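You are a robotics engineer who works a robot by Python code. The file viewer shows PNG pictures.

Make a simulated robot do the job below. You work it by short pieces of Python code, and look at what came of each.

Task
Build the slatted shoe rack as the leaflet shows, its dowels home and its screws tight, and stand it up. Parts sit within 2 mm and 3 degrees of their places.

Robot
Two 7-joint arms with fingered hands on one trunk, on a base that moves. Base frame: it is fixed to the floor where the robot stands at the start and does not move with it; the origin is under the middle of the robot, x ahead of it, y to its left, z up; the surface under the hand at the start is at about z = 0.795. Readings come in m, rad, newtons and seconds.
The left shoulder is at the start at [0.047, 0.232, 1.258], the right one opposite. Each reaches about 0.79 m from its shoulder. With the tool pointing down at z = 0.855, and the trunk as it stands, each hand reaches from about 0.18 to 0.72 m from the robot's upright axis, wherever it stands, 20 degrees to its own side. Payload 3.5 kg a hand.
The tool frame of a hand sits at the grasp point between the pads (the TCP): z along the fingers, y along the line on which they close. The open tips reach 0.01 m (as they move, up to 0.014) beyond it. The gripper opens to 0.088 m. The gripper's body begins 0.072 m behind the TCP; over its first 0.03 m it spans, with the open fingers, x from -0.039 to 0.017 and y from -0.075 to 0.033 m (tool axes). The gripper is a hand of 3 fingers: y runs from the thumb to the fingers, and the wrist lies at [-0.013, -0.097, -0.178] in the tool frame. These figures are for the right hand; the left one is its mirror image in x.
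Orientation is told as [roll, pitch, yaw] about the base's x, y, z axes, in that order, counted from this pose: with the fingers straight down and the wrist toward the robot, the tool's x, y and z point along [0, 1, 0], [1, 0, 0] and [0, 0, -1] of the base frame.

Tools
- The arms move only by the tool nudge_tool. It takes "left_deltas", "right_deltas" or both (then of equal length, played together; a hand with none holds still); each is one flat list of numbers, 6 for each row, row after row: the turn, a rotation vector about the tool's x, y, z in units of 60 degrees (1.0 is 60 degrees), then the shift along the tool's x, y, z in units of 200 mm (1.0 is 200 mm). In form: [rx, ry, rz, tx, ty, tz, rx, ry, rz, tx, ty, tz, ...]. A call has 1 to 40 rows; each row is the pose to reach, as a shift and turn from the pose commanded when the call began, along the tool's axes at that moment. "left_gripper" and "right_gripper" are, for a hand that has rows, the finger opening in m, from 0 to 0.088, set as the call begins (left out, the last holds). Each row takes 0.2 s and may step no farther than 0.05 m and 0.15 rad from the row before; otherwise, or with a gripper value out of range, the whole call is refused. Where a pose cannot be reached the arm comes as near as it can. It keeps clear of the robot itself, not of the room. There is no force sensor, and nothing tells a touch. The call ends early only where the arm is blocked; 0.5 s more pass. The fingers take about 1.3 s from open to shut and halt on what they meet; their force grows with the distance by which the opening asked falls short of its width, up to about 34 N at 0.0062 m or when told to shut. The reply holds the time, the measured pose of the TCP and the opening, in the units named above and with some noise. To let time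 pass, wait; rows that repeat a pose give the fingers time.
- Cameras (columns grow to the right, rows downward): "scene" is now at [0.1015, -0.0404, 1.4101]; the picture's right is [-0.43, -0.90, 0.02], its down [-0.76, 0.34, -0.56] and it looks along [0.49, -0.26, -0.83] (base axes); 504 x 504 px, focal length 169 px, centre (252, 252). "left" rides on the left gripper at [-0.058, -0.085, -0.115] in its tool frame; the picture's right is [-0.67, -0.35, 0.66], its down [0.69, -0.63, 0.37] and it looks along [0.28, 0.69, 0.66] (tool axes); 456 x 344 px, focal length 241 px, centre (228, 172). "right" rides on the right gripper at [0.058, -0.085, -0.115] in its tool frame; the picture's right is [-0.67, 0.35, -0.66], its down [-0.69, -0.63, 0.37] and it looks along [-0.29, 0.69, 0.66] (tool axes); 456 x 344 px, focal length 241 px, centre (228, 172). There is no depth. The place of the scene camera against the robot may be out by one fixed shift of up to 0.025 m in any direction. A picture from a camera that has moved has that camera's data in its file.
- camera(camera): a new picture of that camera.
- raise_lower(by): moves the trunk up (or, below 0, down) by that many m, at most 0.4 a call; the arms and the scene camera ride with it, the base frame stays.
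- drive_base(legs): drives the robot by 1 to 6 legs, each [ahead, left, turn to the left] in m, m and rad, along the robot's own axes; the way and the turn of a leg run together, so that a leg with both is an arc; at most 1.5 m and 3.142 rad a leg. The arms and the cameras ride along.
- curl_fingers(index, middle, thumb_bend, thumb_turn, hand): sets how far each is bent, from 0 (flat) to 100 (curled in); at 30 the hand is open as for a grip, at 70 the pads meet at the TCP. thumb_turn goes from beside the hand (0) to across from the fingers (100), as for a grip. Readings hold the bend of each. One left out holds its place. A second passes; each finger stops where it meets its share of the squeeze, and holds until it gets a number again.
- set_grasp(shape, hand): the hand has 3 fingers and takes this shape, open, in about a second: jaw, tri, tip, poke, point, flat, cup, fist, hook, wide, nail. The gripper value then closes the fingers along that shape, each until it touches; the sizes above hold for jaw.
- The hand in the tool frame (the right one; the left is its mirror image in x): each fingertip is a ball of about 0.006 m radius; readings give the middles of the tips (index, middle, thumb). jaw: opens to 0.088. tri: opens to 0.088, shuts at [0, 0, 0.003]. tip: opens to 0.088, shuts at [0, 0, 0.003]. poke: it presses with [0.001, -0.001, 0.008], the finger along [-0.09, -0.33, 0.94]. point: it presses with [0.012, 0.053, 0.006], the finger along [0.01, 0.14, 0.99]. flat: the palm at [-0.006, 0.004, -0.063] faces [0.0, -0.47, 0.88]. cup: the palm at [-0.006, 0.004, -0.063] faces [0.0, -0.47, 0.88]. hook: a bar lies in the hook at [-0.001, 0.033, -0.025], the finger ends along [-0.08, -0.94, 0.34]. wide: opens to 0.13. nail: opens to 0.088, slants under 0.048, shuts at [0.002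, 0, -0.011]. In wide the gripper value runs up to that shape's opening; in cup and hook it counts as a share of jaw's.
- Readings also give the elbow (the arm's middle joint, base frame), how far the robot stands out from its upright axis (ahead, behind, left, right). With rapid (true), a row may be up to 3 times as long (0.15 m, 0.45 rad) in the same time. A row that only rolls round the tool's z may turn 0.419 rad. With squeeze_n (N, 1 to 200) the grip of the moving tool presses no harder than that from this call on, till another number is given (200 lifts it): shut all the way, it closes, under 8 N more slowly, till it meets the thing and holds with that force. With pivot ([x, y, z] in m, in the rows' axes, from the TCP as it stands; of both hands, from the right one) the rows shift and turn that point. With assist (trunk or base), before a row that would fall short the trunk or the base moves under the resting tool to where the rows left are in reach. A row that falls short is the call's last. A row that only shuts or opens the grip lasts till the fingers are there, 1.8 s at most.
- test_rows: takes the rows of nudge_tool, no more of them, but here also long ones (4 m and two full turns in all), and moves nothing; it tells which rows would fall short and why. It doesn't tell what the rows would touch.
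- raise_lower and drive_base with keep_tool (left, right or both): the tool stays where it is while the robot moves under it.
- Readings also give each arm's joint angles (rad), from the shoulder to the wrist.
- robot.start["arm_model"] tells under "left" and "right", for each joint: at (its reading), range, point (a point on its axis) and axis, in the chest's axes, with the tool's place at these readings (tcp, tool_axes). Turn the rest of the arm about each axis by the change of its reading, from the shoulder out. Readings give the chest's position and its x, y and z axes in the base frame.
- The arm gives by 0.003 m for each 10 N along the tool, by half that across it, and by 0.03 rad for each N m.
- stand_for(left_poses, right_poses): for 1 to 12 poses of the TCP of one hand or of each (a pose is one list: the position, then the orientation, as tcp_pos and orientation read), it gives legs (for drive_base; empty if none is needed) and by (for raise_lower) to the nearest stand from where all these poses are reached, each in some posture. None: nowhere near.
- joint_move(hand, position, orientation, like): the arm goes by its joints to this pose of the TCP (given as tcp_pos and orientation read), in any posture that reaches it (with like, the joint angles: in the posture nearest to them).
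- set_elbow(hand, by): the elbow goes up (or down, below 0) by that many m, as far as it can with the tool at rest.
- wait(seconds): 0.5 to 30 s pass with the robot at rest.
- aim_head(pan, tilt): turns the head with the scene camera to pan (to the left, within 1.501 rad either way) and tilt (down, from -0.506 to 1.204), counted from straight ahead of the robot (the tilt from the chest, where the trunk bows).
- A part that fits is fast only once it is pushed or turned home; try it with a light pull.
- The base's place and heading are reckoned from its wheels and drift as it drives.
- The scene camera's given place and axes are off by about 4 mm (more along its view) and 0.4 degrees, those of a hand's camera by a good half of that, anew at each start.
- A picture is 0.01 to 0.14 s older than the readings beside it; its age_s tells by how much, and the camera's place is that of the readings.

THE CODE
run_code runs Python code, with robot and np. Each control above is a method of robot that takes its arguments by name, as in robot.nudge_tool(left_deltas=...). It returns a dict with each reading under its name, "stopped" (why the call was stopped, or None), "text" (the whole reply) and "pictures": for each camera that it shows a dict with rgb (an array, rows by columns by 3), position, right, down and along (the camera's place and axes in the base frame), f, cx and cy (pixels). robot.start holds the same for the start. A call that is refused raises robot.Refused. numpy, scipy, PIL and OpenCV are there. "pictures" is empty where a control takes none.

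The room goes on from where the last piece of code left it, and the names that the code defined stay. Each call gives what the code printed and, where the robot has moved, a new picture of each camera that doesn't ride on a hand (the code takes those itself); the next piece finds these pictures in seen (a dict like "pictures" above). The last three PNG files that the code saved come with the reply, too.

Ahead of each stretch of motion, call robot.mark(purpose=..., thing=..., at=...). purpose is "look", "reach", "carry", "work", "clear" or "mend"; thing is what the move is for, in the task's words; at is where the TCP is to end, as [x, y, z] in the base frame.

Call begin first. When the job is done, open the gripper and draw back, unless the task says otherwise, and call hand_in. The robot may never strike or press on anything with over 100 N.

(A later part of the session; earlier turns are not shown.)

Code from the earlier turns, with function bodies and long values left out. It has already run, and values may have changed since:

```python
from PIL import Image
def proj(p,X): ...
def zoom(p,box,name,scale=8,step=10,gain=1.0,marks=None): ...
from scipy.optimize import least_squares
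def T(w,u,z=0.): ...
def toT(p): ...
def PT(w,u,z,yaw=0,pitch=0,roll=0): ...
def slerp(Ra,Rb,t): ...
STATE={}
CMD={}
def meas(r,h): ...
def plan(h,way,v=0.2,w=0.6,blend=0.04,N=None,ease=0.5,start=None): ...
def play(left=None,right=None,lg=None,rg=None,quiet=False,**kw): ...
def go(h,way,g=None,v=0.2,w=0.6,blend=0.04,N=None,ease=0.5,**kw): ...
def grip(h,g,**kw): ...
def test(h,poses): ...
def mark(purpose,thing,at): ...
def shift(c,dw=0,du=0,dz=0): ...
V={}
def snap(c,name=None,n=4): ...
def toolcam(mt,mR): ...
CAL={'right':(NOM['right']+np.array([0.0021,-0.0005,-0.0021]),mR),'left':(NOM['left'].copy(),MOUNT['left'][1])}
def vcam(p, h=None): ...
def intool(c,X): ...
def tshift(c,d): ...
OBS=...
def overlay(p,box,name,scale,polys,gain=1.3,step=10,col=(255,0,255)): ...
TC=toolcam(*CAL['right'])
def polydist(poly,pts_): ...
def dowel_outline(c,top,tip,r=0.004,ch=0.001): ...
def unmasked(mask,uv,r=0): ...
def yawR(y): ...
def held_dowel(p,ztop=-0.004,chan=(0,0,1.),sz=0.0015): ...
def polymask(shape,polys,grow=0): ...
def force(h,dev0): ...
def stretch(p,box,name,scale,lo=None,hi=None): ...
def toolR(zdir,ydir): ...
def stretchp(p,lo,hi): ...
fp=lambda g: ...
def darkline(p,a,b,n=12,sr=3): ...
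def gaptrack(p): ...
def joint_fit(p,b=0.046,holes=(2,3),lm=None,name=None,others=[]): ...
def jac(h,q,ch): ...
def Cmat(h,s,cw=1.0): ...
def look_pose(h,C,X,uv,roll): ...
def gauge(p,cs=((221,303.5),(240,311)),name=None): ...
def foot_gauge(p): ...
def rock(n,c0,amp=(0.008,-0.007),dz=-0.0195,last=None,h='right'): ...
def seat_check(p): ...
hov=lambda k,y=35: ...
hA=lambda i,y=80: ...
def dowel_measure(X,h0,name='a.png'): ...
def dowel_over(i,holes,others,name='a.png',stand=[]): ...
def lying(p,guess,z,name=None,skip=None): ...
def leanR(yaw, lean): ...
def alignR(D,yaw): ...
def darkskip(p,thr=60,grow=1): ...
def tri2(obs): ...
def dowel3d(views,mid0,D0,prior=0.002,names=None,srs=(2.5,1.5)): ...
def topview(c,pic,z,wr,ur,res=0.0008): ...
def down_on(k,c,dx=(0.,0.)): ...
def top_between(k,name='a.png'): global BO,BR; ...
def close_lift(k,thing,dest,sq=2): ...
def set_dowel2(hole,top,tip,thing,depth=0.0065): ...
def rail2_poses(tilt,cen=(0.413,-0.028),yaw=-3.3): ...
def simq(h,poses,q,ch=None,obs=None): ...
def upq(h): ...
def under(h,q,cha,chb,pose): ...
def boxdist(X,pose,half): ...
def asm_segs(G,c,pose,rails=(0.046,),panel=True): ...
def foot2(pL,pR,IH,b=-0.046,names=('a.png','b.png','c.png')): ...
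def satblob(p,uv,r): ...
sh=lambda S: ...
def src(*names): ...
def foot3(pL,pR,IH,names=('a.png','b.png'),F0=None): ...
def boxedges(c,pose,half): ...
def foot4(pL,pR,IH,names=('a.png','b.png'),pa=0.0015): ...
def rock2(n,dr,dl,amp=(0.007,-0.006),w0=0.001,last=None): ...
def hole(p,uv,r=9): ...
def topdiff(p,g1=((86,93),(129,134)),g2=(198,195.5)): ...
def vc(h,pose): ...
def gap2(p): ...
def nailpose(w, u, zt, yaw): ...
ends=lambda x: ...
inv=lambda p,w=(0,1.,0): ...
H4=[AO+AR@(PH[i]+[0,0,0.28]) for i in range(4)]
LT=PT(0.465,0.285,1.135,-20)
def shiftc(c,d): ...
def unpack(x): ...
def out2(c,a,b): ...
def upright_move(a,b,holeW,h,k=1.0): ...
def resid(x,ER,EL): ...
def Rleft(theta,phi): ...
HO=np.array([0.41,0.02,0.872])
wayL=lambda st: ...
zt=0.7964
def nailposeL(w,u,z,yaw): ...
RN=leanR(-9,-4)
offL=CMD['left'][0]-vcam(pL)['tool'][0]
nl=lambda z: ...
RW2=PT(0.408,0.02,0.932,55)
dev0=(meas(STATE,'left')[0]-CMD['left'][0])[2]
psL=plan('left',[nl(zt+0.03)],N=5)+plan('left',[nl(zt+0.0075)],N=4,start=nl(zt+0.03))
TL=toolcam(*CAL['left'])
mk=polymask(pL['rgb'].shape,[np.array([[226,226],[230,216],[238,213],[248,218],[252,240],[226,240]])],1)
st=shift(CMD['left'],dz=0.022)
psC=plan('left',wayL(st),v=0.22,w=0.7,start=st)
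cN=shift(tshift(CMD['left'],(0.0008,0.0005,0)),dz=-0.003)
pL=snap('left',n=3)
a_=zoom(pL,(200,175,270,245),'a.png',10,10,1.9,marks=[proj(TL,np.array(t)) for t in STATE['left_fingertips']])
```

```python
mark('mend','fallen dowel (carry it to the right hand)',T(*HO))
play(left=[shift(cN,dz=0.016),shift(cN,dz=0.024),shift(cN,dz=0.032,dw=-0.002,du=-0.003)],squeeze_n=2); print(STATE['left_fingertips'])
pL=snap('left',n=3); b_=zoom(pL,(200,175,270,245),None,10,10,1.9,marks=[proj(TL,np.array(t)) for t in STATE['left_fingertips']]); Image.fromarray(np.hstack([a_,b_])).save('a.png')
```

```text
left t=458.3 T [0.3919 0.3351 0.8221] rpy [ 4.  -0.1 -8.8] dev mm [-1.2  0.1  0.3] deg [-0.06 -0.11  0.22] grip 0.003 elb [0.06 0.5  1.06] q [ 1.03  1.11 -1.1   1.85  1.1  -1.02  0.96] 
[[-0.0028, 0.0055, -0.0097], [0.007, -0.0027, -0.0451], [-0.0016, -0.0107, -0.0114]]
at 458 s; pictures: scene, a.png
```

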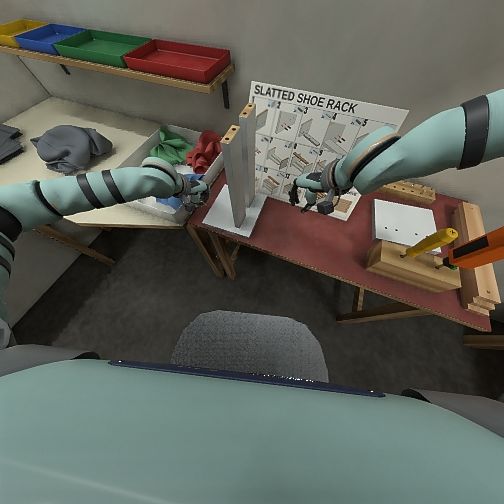

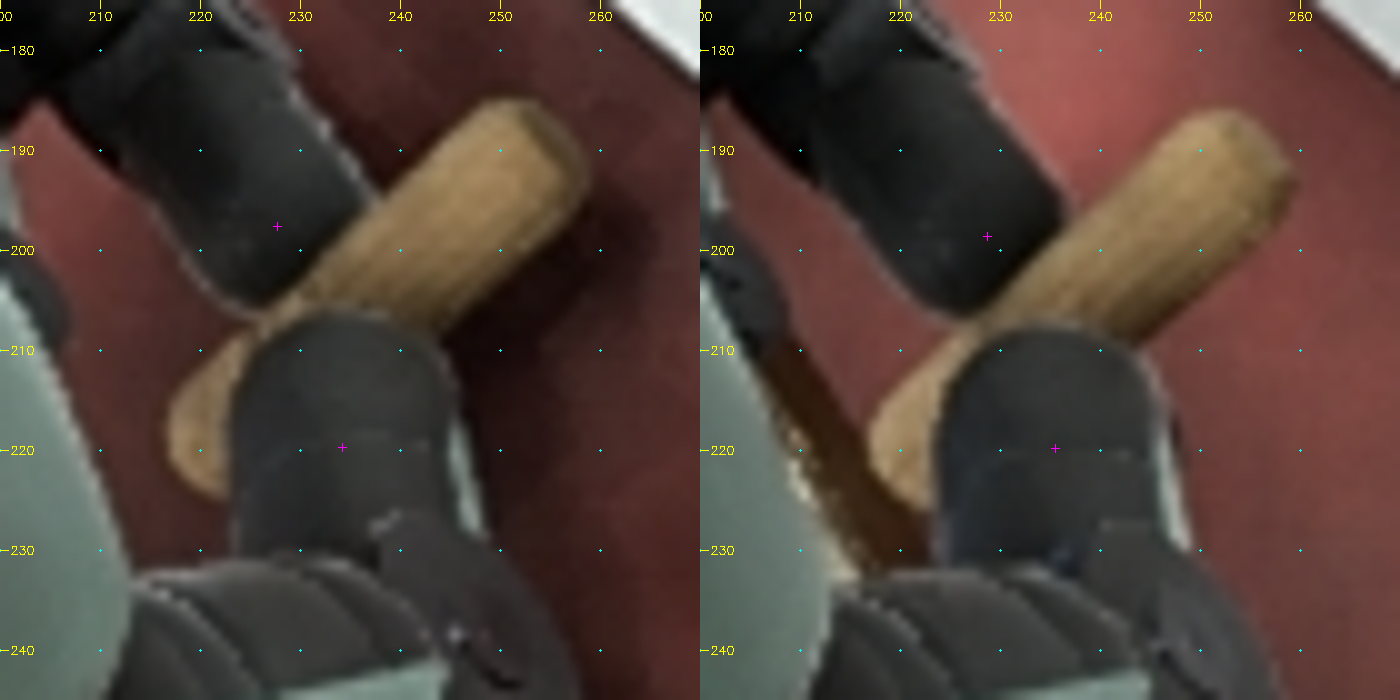

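```python
RLh=Rleft(91,27); psC=plan('left',wayL(CMD['left']),v=0.22,w=0.7); print(len(psC))
play(left=psC); print(STATE['left_fingertips'])
pL=snap('left','L26',n=4); pR=snap('right','R53',n=4)
zoom(pL,(200,130,330,250),'a.png',8,10,1.5); zoom(pR,(130,170,260,300),'b.png',7,10,1.5)
```

```text
16
left t=462.6 T [0.4088 0.0191 0.8717] rpy [-90.7   0.3  26.9] dev mm [-1.2 -0.9 -0.3] deg [ 0.14  0.39 -0.15] grip 0.002 elb [-0.02  0.26  0.83] q [ 0.31  0.11 -0.65  1.73  0.19 -0.21  1.67] 
[[-0.0028, 0.0048, -0.0102], [0.007, -0.0032, -0.0431], [-0.0016, -0.0107, -0.0114]]
at 463 s; pictures: scene, a.png, b.png
```

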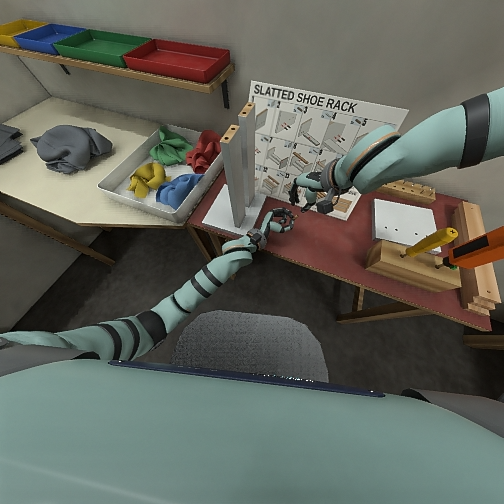

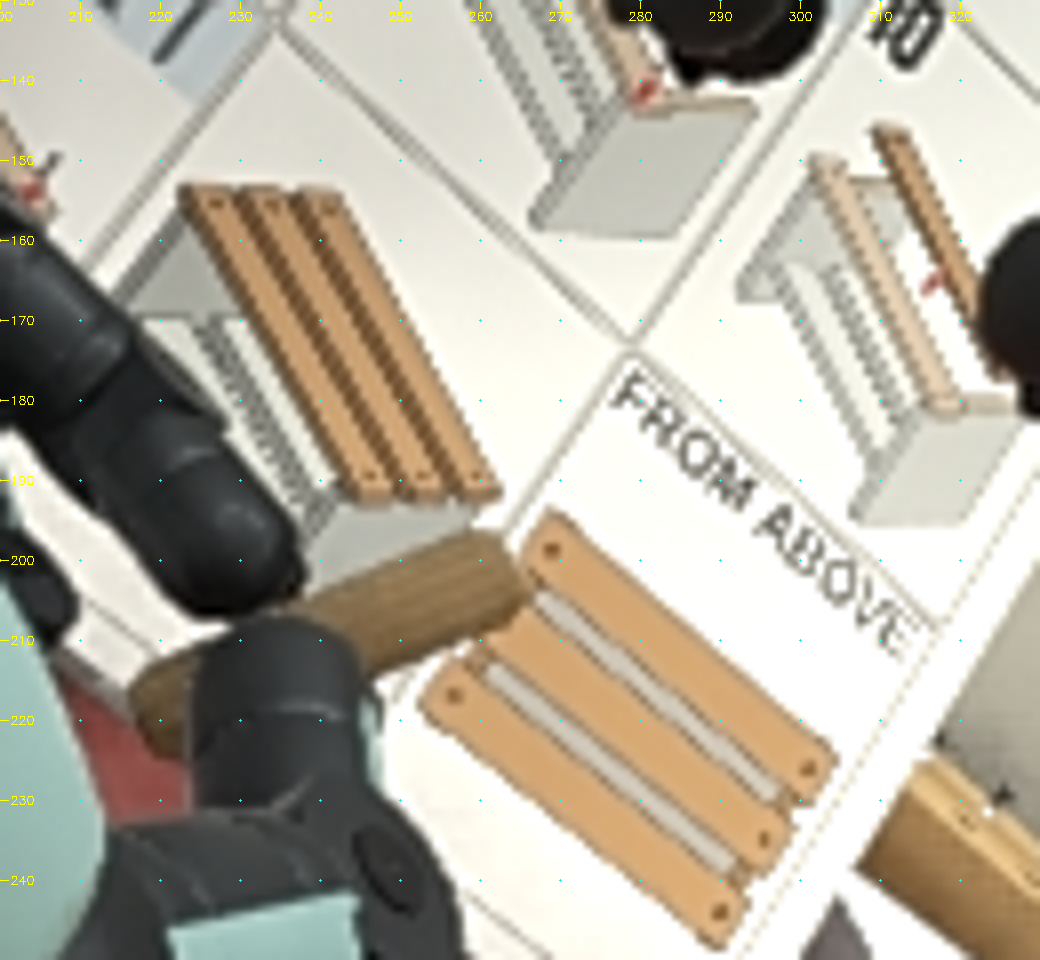

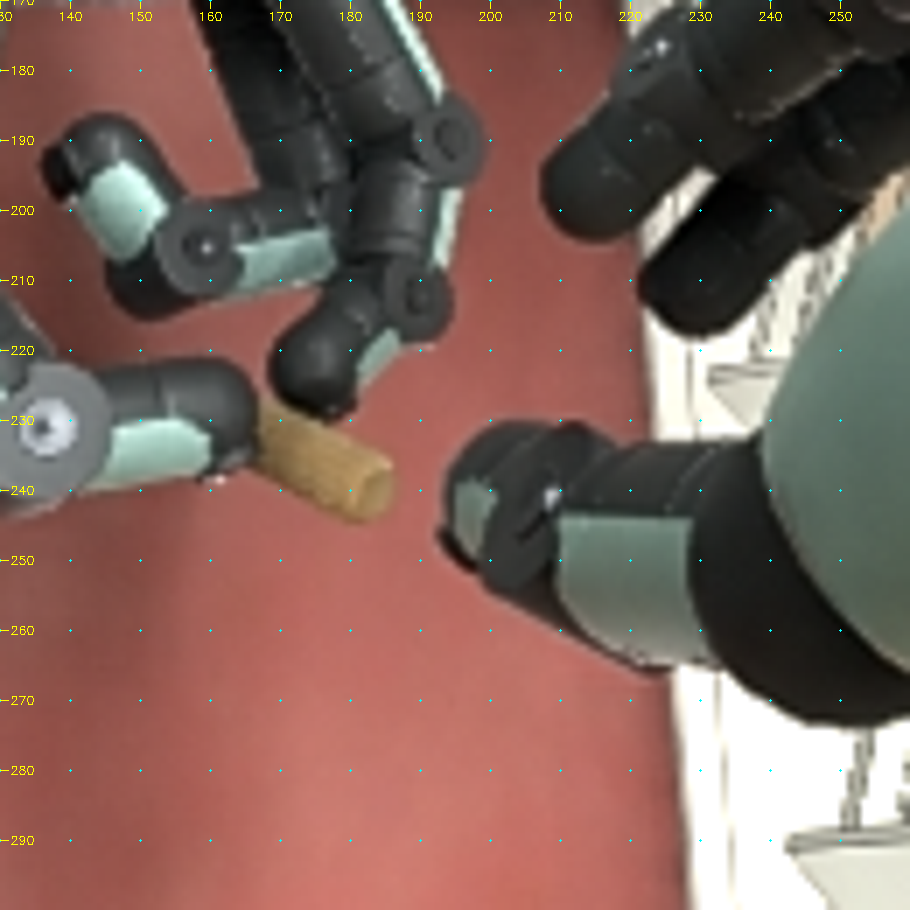

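```python
cR_=vcam(pR); cL_=vcam(pL); tL,RtL=cL_['tool']; tR,RtR=cR_['tool']
ptsL=np.array([[238,204],[248,200],[258,196.2],[262,196.7],[264.5,200.5],[266.5,204.5],[262,208],[254,211],[246,214.3],[222,211.3],[217.5,214],[216,218],[218,222.5],[222,224.8]])
ptsR=np.array([[170,228],[176,231],[183,234.7],[186,238],[185,242],[181,244.5],[175,242],[168,238]])
tipsL=np.array(STATE['left_fingertips']); tipsR=np.array(STATE['right_fingertips'])
mid0=tL+RtL@np.array([-0.005,-0.0025,-0.005])
def unp(x):
    D=RtL@np.array([-np.cos(x[3]),x[4],np.sin(x[3])]); D/=np.linalg.norm(D); m_=mid0+x[:3]; return m_+0.015*D,m_-0.015*D,shiftc(cR_,x[5:8])
def resid(x):
    a,b,cr=unp(x); pin=RtL.T@((a+b)/2-tL); Dt=RtL.T@(a-b)/0.03; pin=pin+Dt*(-0.0022-pin[0])/Dt[0]
    return np.r_[polydist(out2(cL_,a,b),ptsL)/0.4,polydist(out2(cr,a,b),ptsR)/0.4,(proj(cr,a)-[183.3,239.3])/0.6,x[5:8]/0.002,(pin[1]+0.0029)/0.0008,x[4]/0.15,
      (proj(cr,tL+RtL@tipsL[0])-[175,222.5])/1.2,(proj(cr,tL+RtL@tipsL[2])-[159.5,229])/1.2]
x0=np.zeros(8); x0[3]=0.4; s=least_squares(resid,x0,loss='soft_l1',x_scale=[1e-3]*3+[.03]*2+[1e-3]*3); x=s.x; a,b,cr=unp(x); D=(a-b)/0.03
print('tilt in hand',np.degrees(x[3:5]).round(1),'D',toT(D).round(3),'cam off',toT(x[5:8]*1e3).round(1),'rms %.2f'%s.fun.std())
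print('top in left',(RtL.T@(a-tL)*1e3).round(1),'bottom',(RtL.T@(b-tL)*1e3).round(1),'top in right',(RtR.T@(a-x[5:8]-tR)*1e3).round(1))
overlay(pL,(205,185,275,235),'a.png',13,[out2(cL_,a,b)]+[proj(cL_,tL+RtL@t) for t in tipsL],gain=1.4); overlay(pR,(150,210,200,255),'b.png',16,[out2(cr,a,b)]+[proj(cr,tL+RtL@t) for t in tipsL],gain=1.5)
```

```text
tilt in hand [27.1 -4.8] D [ 0.128 -0.431  0.893] cam off [-0.7  0.7  0.5] rms 0.94
top in left [-16.7  -3.5   3.4] bottom [  9.9  -0.9 -10.3] top in right [-4.2 -3.4 43.8]
at 463 s; pictures: a.png, b.png
```

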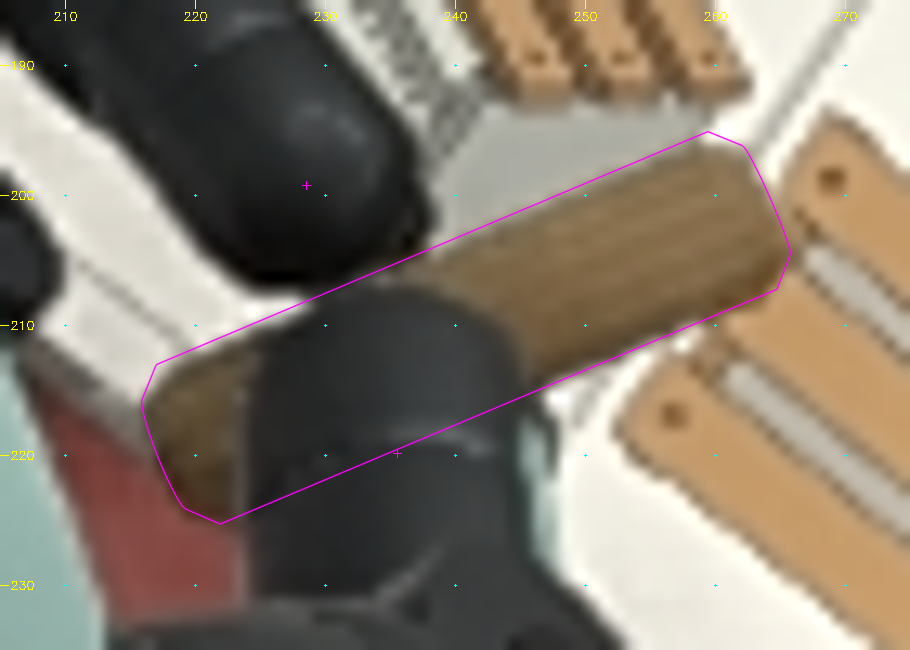

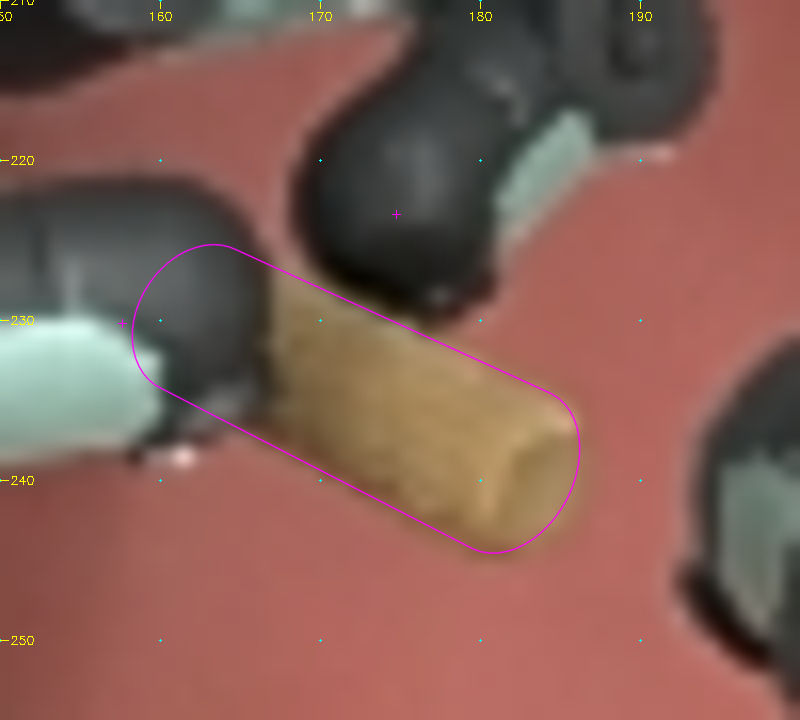

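```python
Du=np.array([0,0,1.])+0.93*(D/D[2]-[0,0,1.]); Du/=np.linalg.norm(Du); Rg=alignR(Du,55); offR=CMD['right'][0]-tR
topW=a-x[5:8]; pre=(topW+offR-Rg@np.array([0.0005,0,0.013]),Rg)
ps=plan('right',[pre],v=0.06,w=0.5); print(len(ps),simq('right',ps,np.array(STATE['right_joint angles']),obs={k:OBS[k] for k in('yellow','orange')}))
mark('mend','fallen dowel (take it over with three fingers)',tshift(pre,(0,0,0.016))[0])
play(right=ps); print(STATE['left_fingertips'],STATE['right_fingertips'])
pL=snap('left','L27',n=4); pR=snap('right','R54',n=4)
zoom(pL,(205,160,305,240),'a.png',10,10,1.5); zoom(pR,(160,185,250,265),'b.png',11,10,1.7)
```

```text
7 (array([ 1.5236494 ,  1.30665393, -1.73288053,  2.12595905,  0.49614114,
       -0.23551239,  1.56427929]), {'e': 0.0, 'm': 0.343, 'yellow': 0.062, 'orange': 0.077, 'leaf': 0.134, 'body': 0.214}, array([ 0.33, -0.39,  1.17]))
right t=465.1 T [0.4098 0.0104 0.8987] rpy [ 19.9 -15.   52.3] dev mm [-1.6  1.3 -1.1] deg [-0.36 -0.04 -0.05] grip 0.02 elb [ 0.33 -0.39  1.17] q [ 1.52  1.31 -1.72  2.14  0.52 -0.26  1.55] 
[[-0.0028, 0.0048, -0.0102], [0.007, -0.0032, -0.0431], [-0.0016, -0.0107, -0.0114]] [[0.0069, 0.0162, 0.0033], [-0.0072, 0.0153, 0.003], [-0.0003, -0.0162, 0.0014]]
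at 465 s; pictures: scene, a.png, b.png
```

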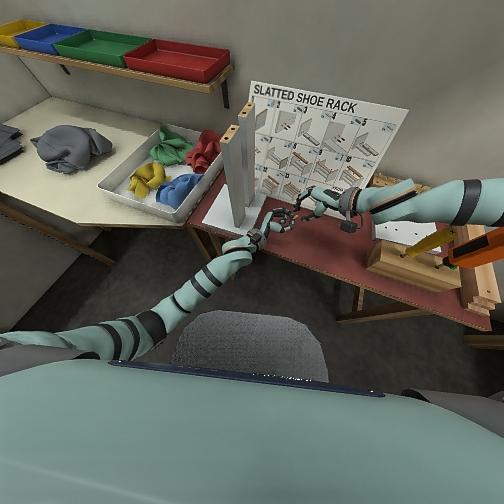

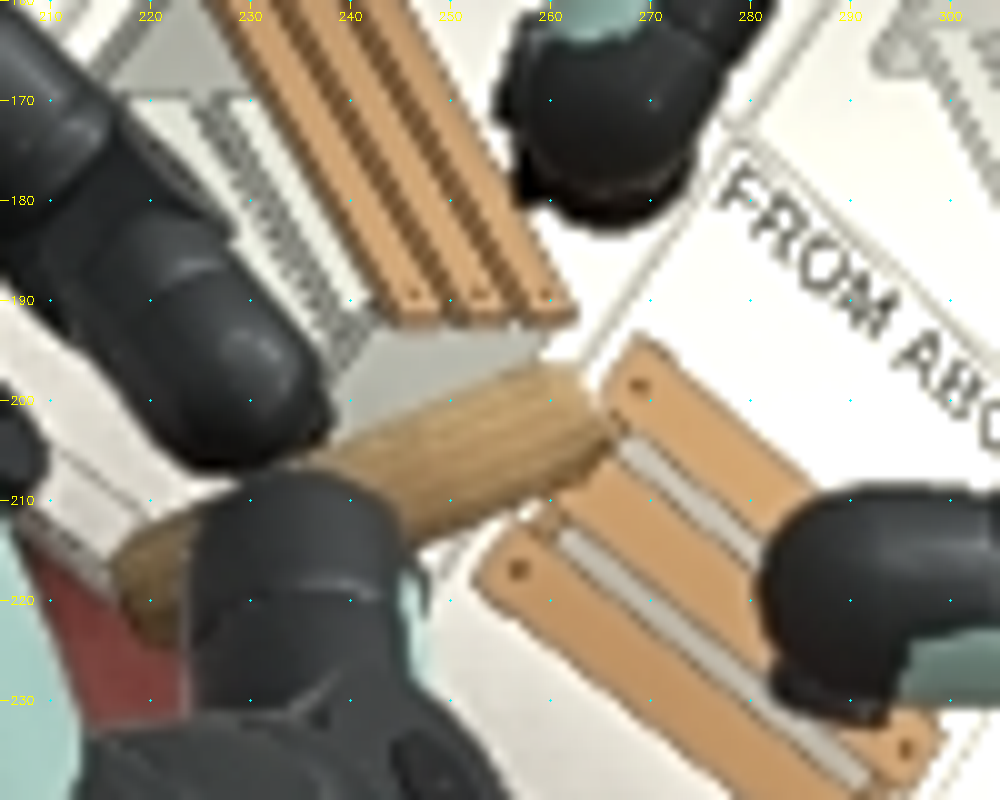

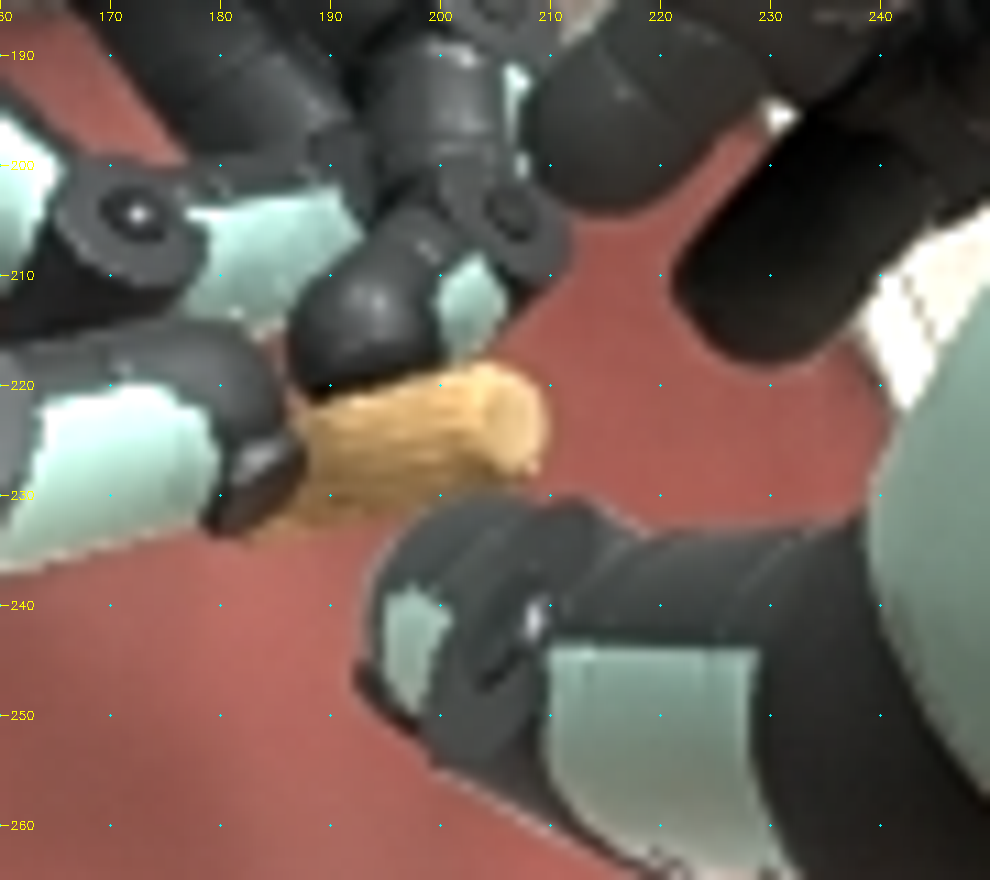

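```python
cR_=vcam(pR); cL_=vcam(pL); tR,RtR=cR_['tool']; tL,RtL=cL_['tool']; tipsR=np.array(STATE['right_fingertips'])
def resid(x):
    P=tR+RtR@x[:3]; cl=shiftc(cL_,x[3:6])
    return np.r_[(proj(cR_,P)-[206.6,224.0])/0.3,(proj(cl,P)-[264.3,200.4])/0.4,(proj(cl,tR+RtR@tipsR[2])-[290.3,217.7])/1.2,(proj(cl,tR+RtR@tipsR[0])-[265.3,170.5])/1.5,x[3:6]/0.0015,(P-x[3:6]-a)/0.002]
s=least_squares(resid,np.r_[0,0,0.013,0,0,0],x_scale=1e-3); print((s.x*1e3).round(1),s.fun.round(1)); topT=s.x[:3]
print('axis in right tool',RtR.T@D)
```

```text
[-0.  -0.6 11.1  0.2  0.3  0.3] [ 0.1 -0.2 -0.   0.3  0.6  0.3 -0.8 -1.8  0.1  0.2  0.2  0.3 -0.5 -0.1]
axis in right tool [-0.02736628 -0.02053653 -0.9994145 ]
at 465 s; pictures: none, as the robot has not moved
```

```python
c0=CMD['right']; cG=tshift(c0,(-0.0005,-0.0005,0.014))
play(right=[tshift(c0,(-0.0005,-0.0005,0.005)),tshift(c0,(-0.0005,-0.0005,0.011)),cG])
pR=snap('right',n=4); pL=snap('left',n=4); zoom(pR,(175,185,255,255),'a.png',11,10,1.7,marks=[proj(TC,np.array([0.0005,0,-0.003]))]); zoom(pL,(205,160,305,240),'b.png',10,10,1.5)
```

```text
right t=465.9 T [0.4091 0.0149 0.8866] rpy [ 20.  -15.1  52.4] dev mm [-0.6  0.7 -0.3] deg [-0.24  0.01  0.1 ] grip 0.02 elb [ 0.33 -0.39  1.16] q [ 1.46  1.28 -1.69  2.12  0.49 -0.28  1.56]
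at 466 s; pictures: scene, a.png, b.png
```

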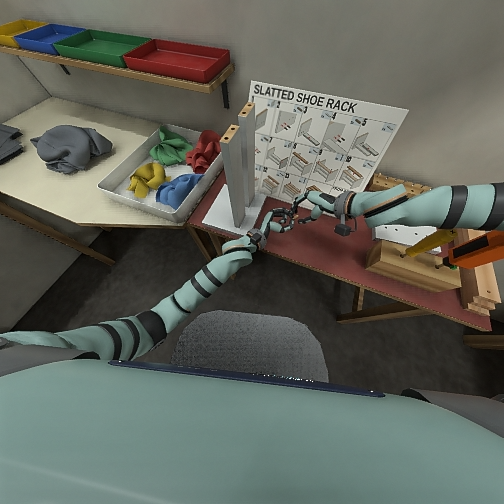

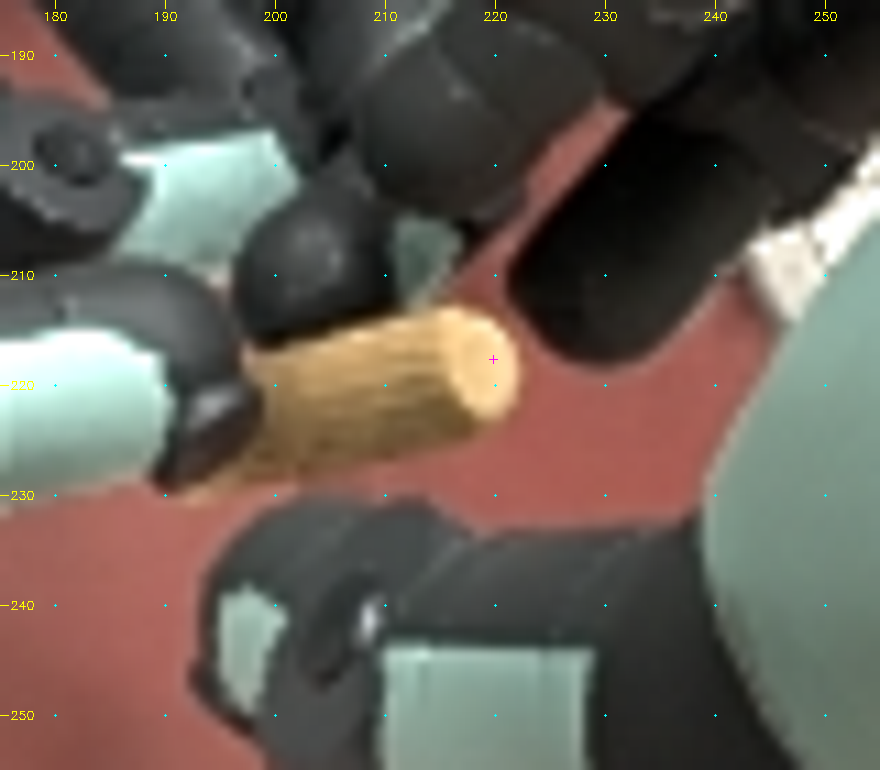

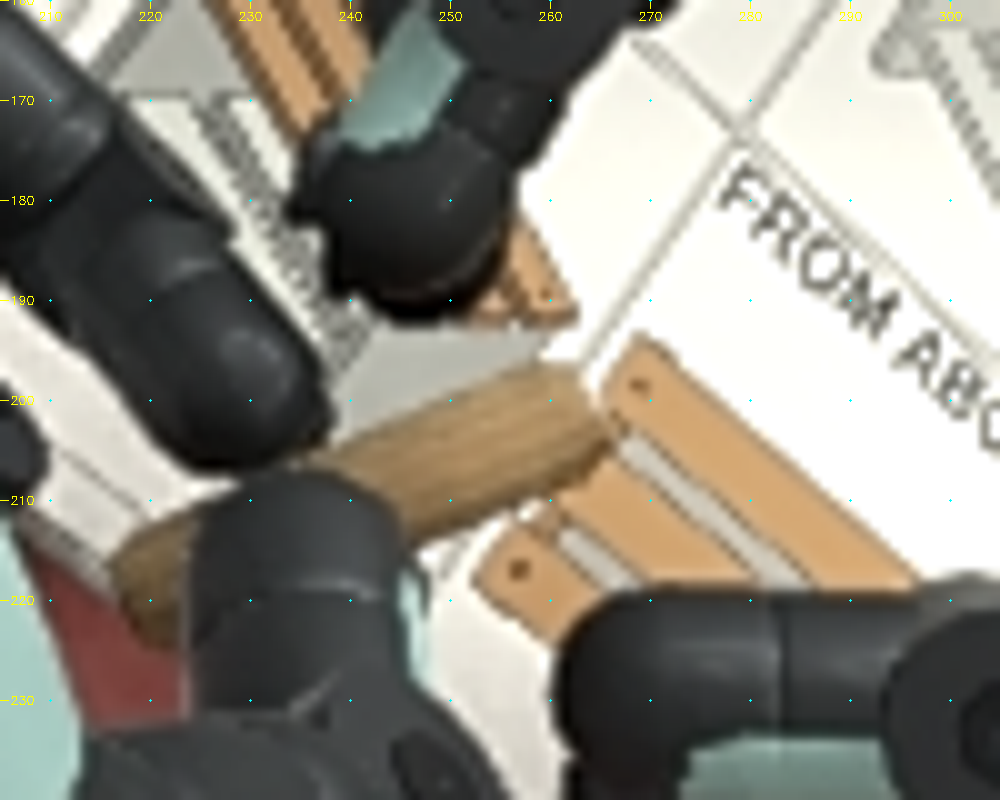

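```python
play(right=[tshift(cG,(0,0,0.001))],quiet=True,rg=0.019); grip('right',0.001,squeeze_n=2); print(STATE['right_fingertips'],STATE['left_fingertips'])
pR=snap('right',n=4); pL=snap('left',n=4); zoom(pR,(175,185,255,255),'a.png',11,10,1.7); zoom(pL,(205,160,305,240),'b.png',10,10,1.5)
```

```text
right t=467.8 T [0.4098 0.0148 0.886 ] rpy [ 19.9 -15.1  52.2] dev mm [0.1 0.2 0.1] deg [-0.26 -0.11 -0.16] grip 0.0012 elb [ 0.33 -0.39  1.16] q [ 1.46  1.28 -1.68  2.12  0.49 -0.28  1.56] 
[[0.0083, 0.004, 0.004], [-0.0066, 0.0054, 0.0023], [-0.0005, -0.0086, 0.0024]] [[-0.0028, 0.0048, -0.0102], [0.007, -0.0032, -0.0431], [-0.0016, -0.0107, -0.0114]]
at 468 s; pictures: scene, a.png, b.png
```

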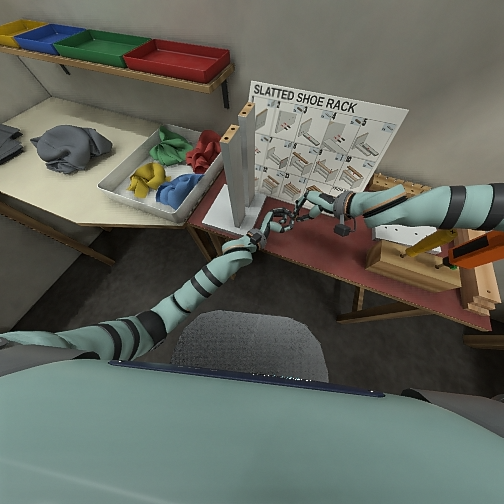

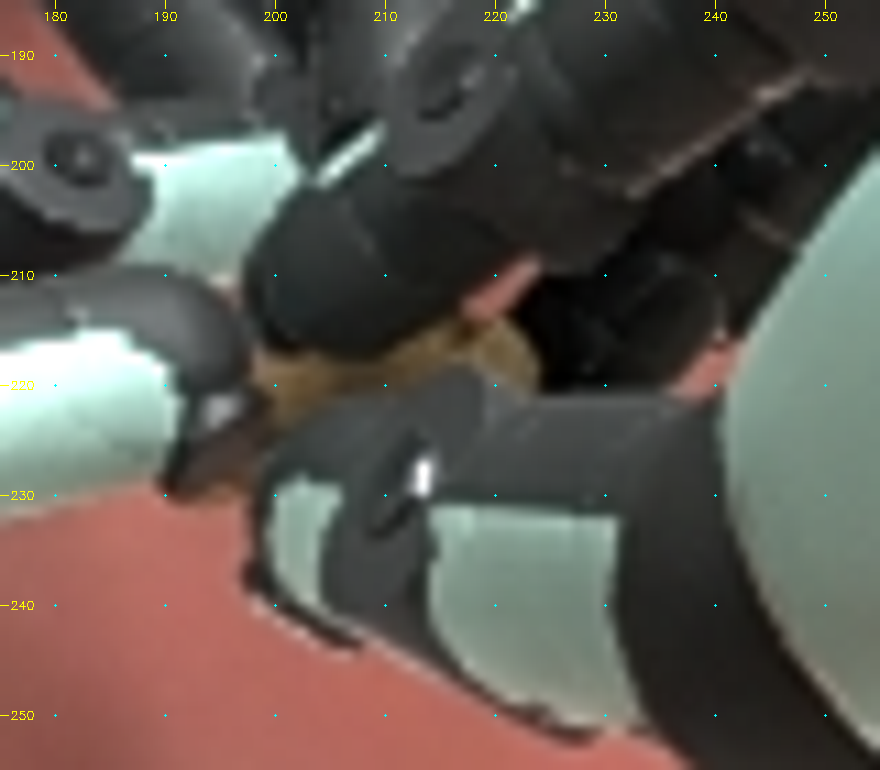

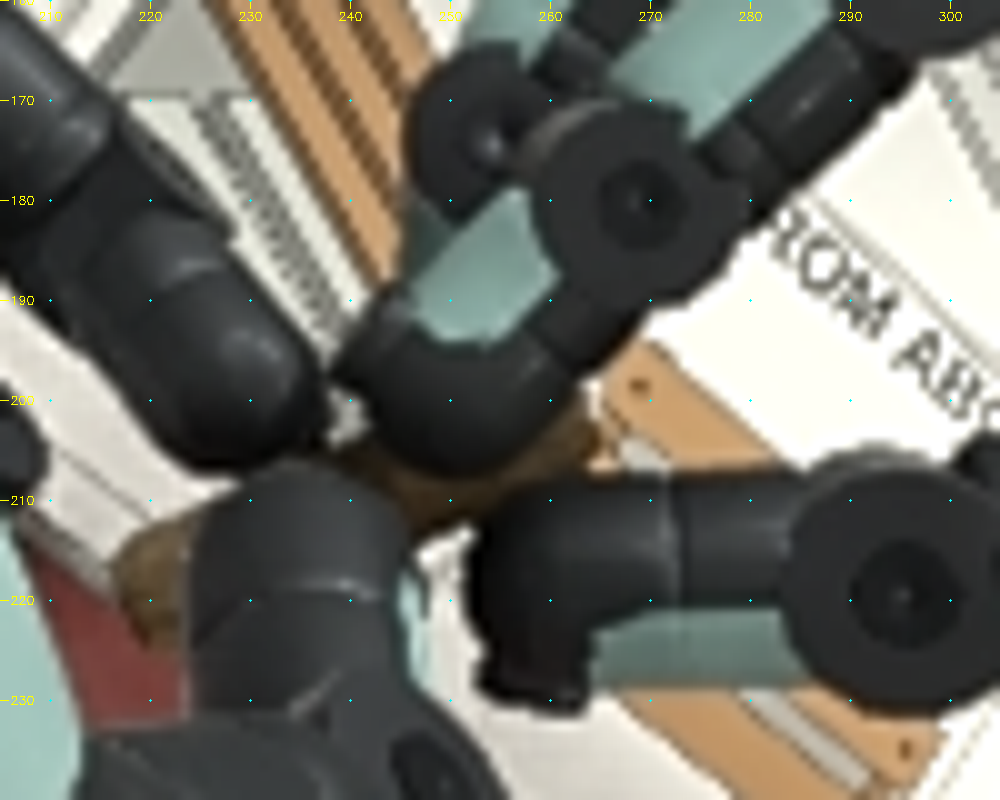

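```python
play(left=[CMD['left']]*2,lg=0.024,quiet=True); print(STATE['right_fingertips'],STATE['left_fingertips'])
mark('carry','dowel (to the far rail\'s free end)',H4[3]+[0,0,0.021])
c0=CMD['right']; up1=(c0[0]+Du*0.03+[0,0,0.005],slerp(c0[1],yawR(55),0.4))
go('right',[tshift(c0,(0,0,-0.016)),up1],v=0.05,w=0.4); print(STATE['right_fingertips'])
pR=snap('right','R55',n=4); pL=snap('left',n=4); top,tip,E=held_dowel(pR); overlay(pR,(160,190,250,270),'a.png',8,[dowel_outline(TC,top,tip)],gain=1.5); zoom(pL,(230,130,350,230),'b.png',8,10,1.5)
```

```text
[[0.0068, 0.0044, 0.0045], [-0.0072, 0.0054, 0.0032], [-0.0005, -0.0086, 0.0024]] [[-0.0011, 0.0177, -0.01], [0.0068, -0.0033, -0.0396], [-0.0018, -0.0176, -0.0112]]
right t=470.8 T [0.4125 0.0034 0.9175] rpy [11.9 -9.3 53.8] dev mm [-0.7  1.  -0.6] deg [-0.02 -0.03 -0.25] grip 0.0026 elb [ 0.33 -0.36  1.23] q [ 1.86  1.27 -2.    2.18  0.72 -0.36  1.51] 
[[0.0068, 0.0044, 0.0045], [-0.0077, 0.0064, 0.0033], [-0.0005, -0.0086, 0.0024]]
 dowel top [-0.0002 -0.0002 -0.0043] tip [-0.0003 -0.0003  0.0257] n 5 rms 0.11
at 471 s; pictures: scene, a.png, b.png
```

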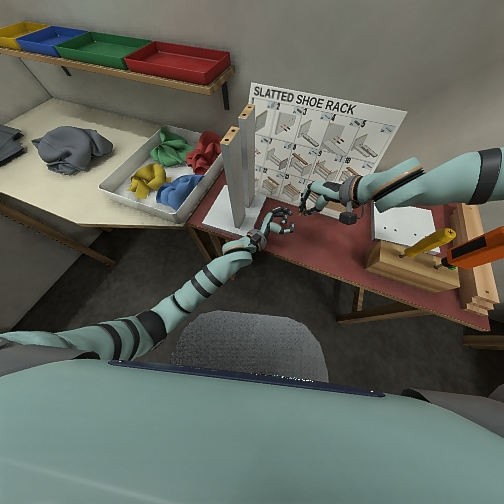

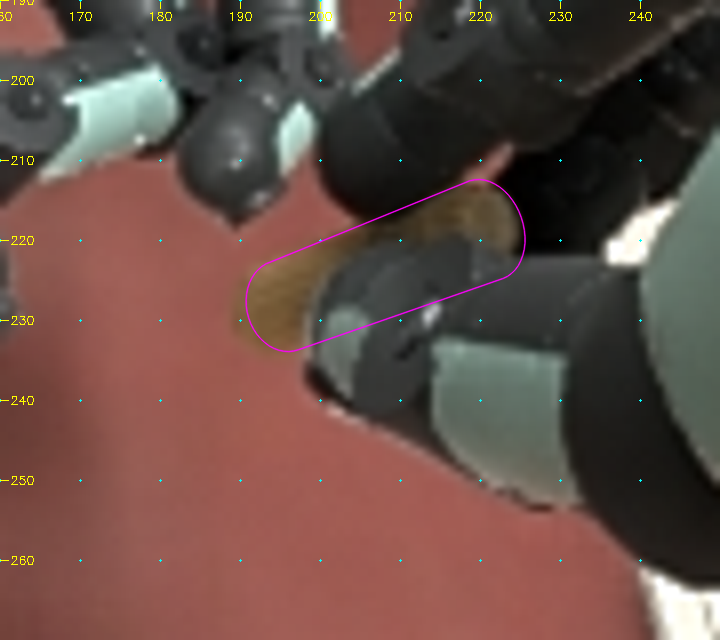

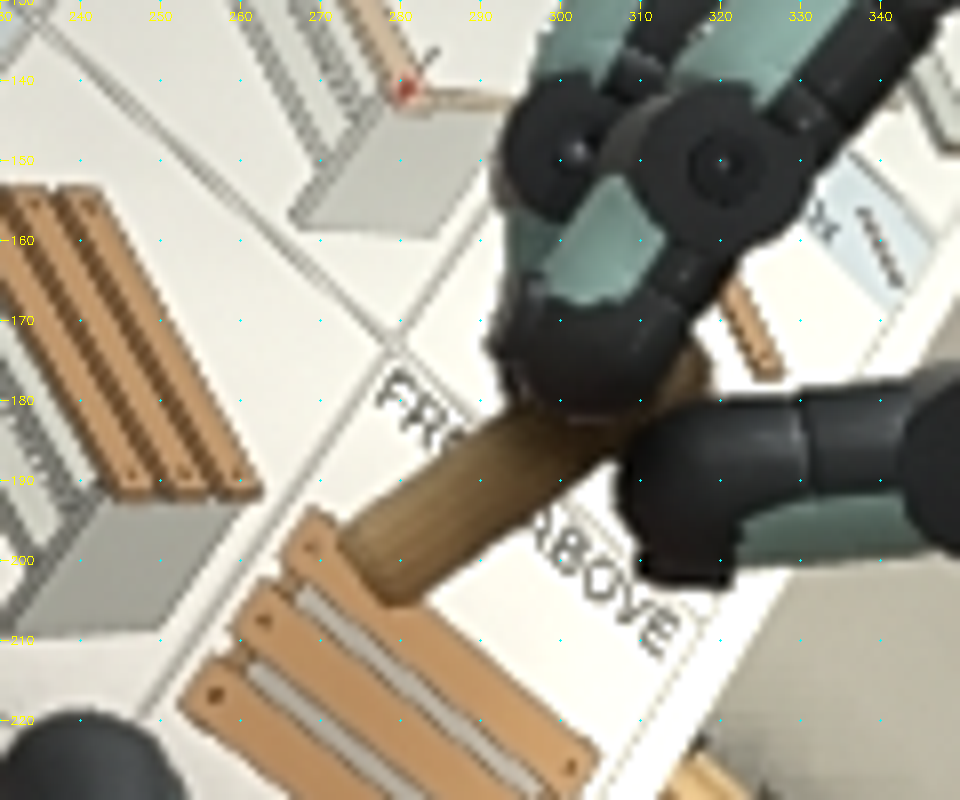

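```python
YT=70; hvT=lambda i,h=0.038,y=None:(H4[i]+[0,0,h],yawR(y or YT))
psR=plan('right',[PT(0.44,0.05,1.05,60),PT(0.475,0.11,1.135,68),hvT(3)],v=0.17,w=0.5)
cl0=CMD['left']; wL=[(T(0.35,0.035,0.875),cl0[1]),(T(0.283,0.11,0.885),slerp(cl0[1],LT[1],0.15)),(T(0.283,0.225,0.92),slerp(cl0[1],LT[1],0.45)),(T(0.37,0.30,1.02),slerp(cl0[1],LT[1],0.8)),LT]
psL=plan('left',wL,v=0.24,w=0.7); print(len(psR),len(psL))
print(simq('right',psR,np.array(STATE['right_joint angles']))); print(simq('left',psL,np.array(STATE['left_joint angles'])))
```

```text
12 17
(array([ 2.50309074,  0.48906803, -2.35193819,  1.15549683, -0.31282998,
        0.82279014,  2.43350285]), {'e': 0.054, 'm': 0.02, 'yellow': 0.118, 'orange': 0.138, 'rail1': 0.106, 'tray': 0.306, 'rail1b': 0.069, 'r1top': 0.066, 'rail2': 0.031, 'rail2b': 0.02, 'leaf': 0.145, 'body': 0.225}, array([ 0.28, -0.12,  1.36]))
(array([ 1.99736506,  1.09231761, -1.465976  ,  1.46029721,  2.18665643,
       -1.22756988,  0.51568666]), {'e': 0.0, 'm': 0.189, 'yellow': 0.278, 'orange': 0.35, 'rail1': 0.027, 'tray': 0.108, 'rail1b': 0.047, 'r1top': 0.08, 'rail2': 0.075, 'rail2b': 0.081, 'leaf': 0.119, 'body': 0.107}, array([0.12, 0.44, 1.27]))
at 471 s; pictures: none, as the robot has not moved
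```

```python
qr=np.array(STATE['right_joint angles'])
for y1,y2,y3 in((25,35,45),(35,45,55),(30,50,70),(45,45,45)):
    ps=plan('right',[PT(0.44,0.05,1.0,y1),PT(0.47,0.11,1.13,y2),hvT(3,y=y3)],v=0.17,w=0.5); r_=simq('right',ps,qr,obs={k:OBS[k] for k in('yellow','orange','rail1','rail1b')}); print((y1,y2,y3),len(ps),r_[0].round(2),r_[1:])
```

```text
(25, 35, 45) 14 [ 2.27  0.63 -1.76  1.28  2.16 -1.07  0.92] ({'e': 0.0, 'm': 0.329, 'yellow': 0.114, 'orange': 0.133, 'rail1': 0.092, 'rail1b': 0.068, 'leaf': 0.143, 'body': 0.222}, array([ 0.32, -0.16,  1.32]))
(35, 45, 55) 13 [ 2.27  0.64 -1.79  1.25  2.3  -1.    0.62] ({'e': 0.0, 'm': 0.341, 'yellow': 0.115, 'orange': 0.135, 'rail1': 0.104, 'rail1b': 0.068, 'leaf': 0.144, 'body': 0.224}, array([ 0.32, -0.16,  1.32]))
(30, 50, 70) 15 [ 2.15  0.65 -1.62  1.17  2.4  -1.1   0.28] ({'e': 0.0, 'm': 0.337, 'yellow': 0.114, 'orange': 0.133, 'rail1': 0.104, 'rail1b': 0.068, 'leaf': 0.143, 'body': 0.223}, array([ 0.34, -0.16,  1.29]))
(45, 45, 45) 12 [ 2.41  0.59 -2.    1.28  2.35 -0.91  0.79] ({'e': 0.0, 'm': 0.284, 'yellow': 0.118, 'orange': 0.138, 'rail1': 0.101, 'rail1b': 0.068, 'leaf': 0.144, 'body': 0.225}, array([ 0.3 , -0.14,  1.35]))
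at 471 s; pictures: none, as the robot has not moved
```

```python
YT=65; psR=plan('right',[PT(0.44,0.05,1.0,30),PT(0.47,0.11,1.135,48),hvT(3)],N=17)
play(left=psL,right=psR); print(STATE['right_fingertips'])
pR=snap('right','R56',n=6); pL=snap('left','L28',n=6)
zoom(pR,(130,160,260,280),'a.png',8,10,1.5,marks=[proj(vcam(pR),H4[i]) for i in(2,3)]); zoom(pL,(260,40,380,140),'b.png',8,10,1.4,marks=[proj(vcam(pL),H4[i]) for i in(2,3)])
```

```text
left t=475.2 T [0.4662 0.2862 1.1358] rpy [ -0.1   0.1 -20.1] dev mm [1.2 1.2 0.8] deg [-0.07  0.15 -0.13] grip 0.0236 elb [0.12 0.44 1.27] q [ 2.    1.1  -1.47  1.46  2.19 -1.23  0.52] 
right t=475.2 T [0.4864 0.191  1.1288] rpy [ 0.2 -0.1 64.8] dev mm [-0.6  1.2 -1.7] deg [ 0.18  0.11 -0.22] grip 0.0024 elb [ 0.34 -0.17  1.3 ] q [ 2.16  0.66 -1.63  1.22  2.3  -1.08  0.44] 
[[0.0068, 0.0044, 0.0045], [-0.0077, 0.0064, 0.0033], [-0.0005, -0.0086, 0.0024]]
at 475 s; pictures: scene, a.png, b.png
```

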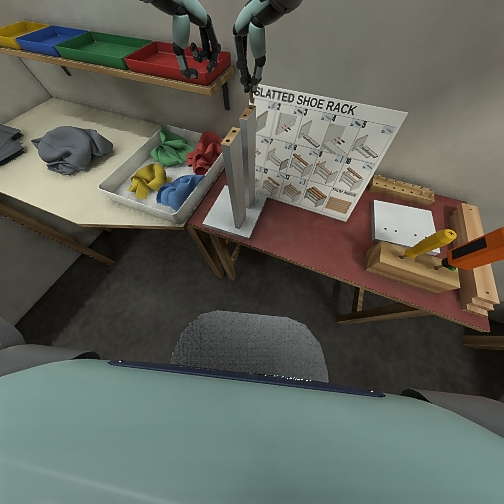

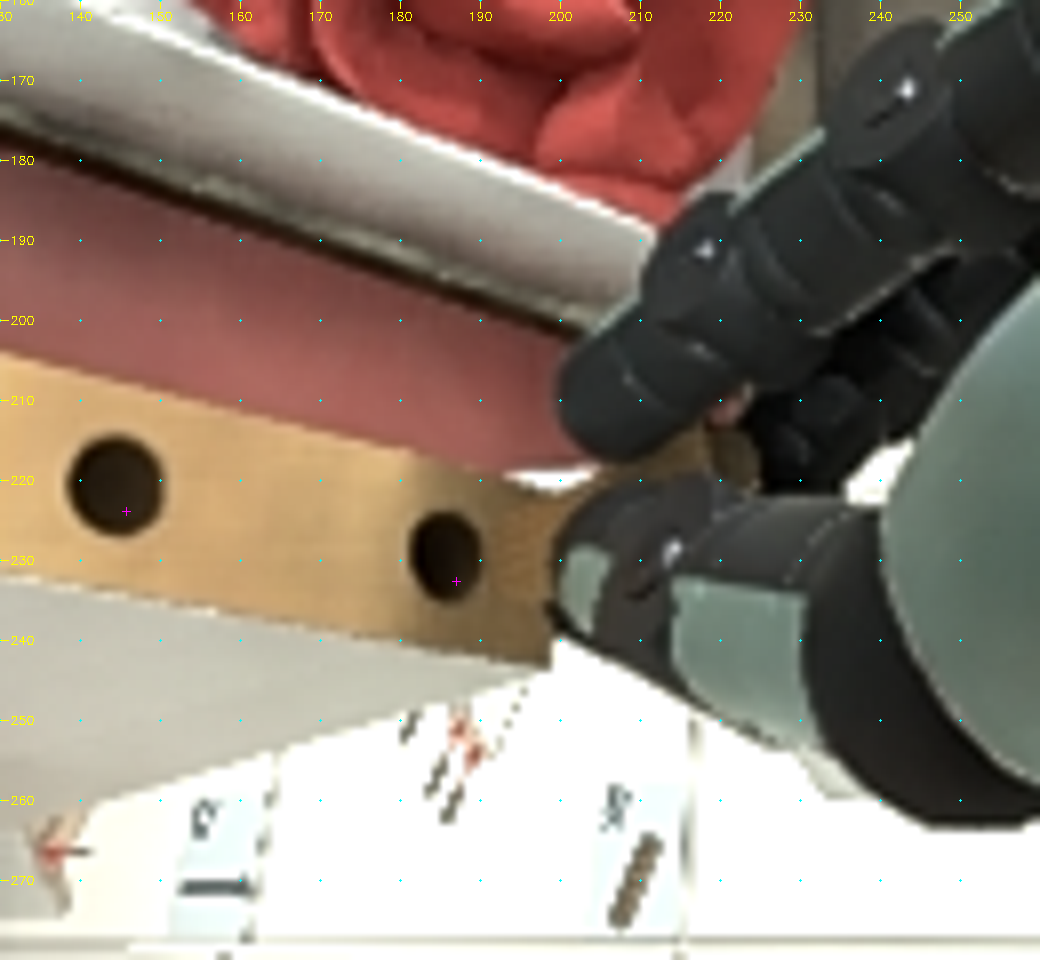

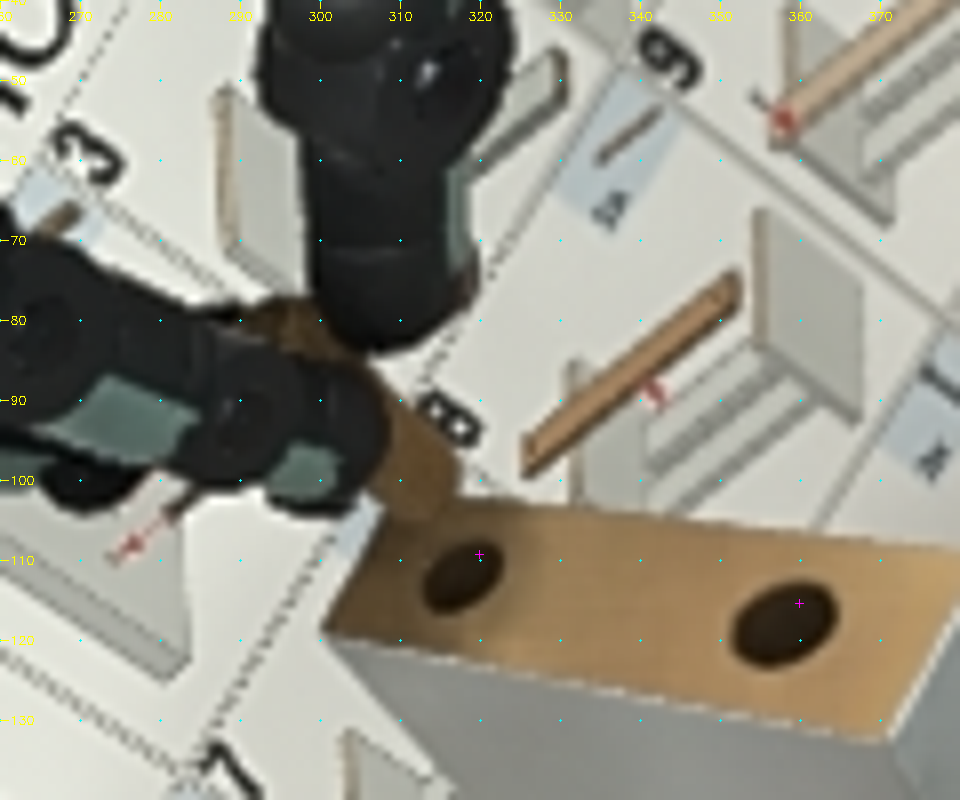

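```python
p5=V['R55']; a=zoom(p5,(182,205,232,245),None,12,10,1.6); b=zoom(pR,(182,205,232,245),None,12,10,1.9); Image.fromarray(np.hstack([a,b])).save('a.png')
zoom(pL,(285,70,335,120),'b.png',16,10,1.9)
```

```text
at 475 s; pictures: a.png, b.png
```

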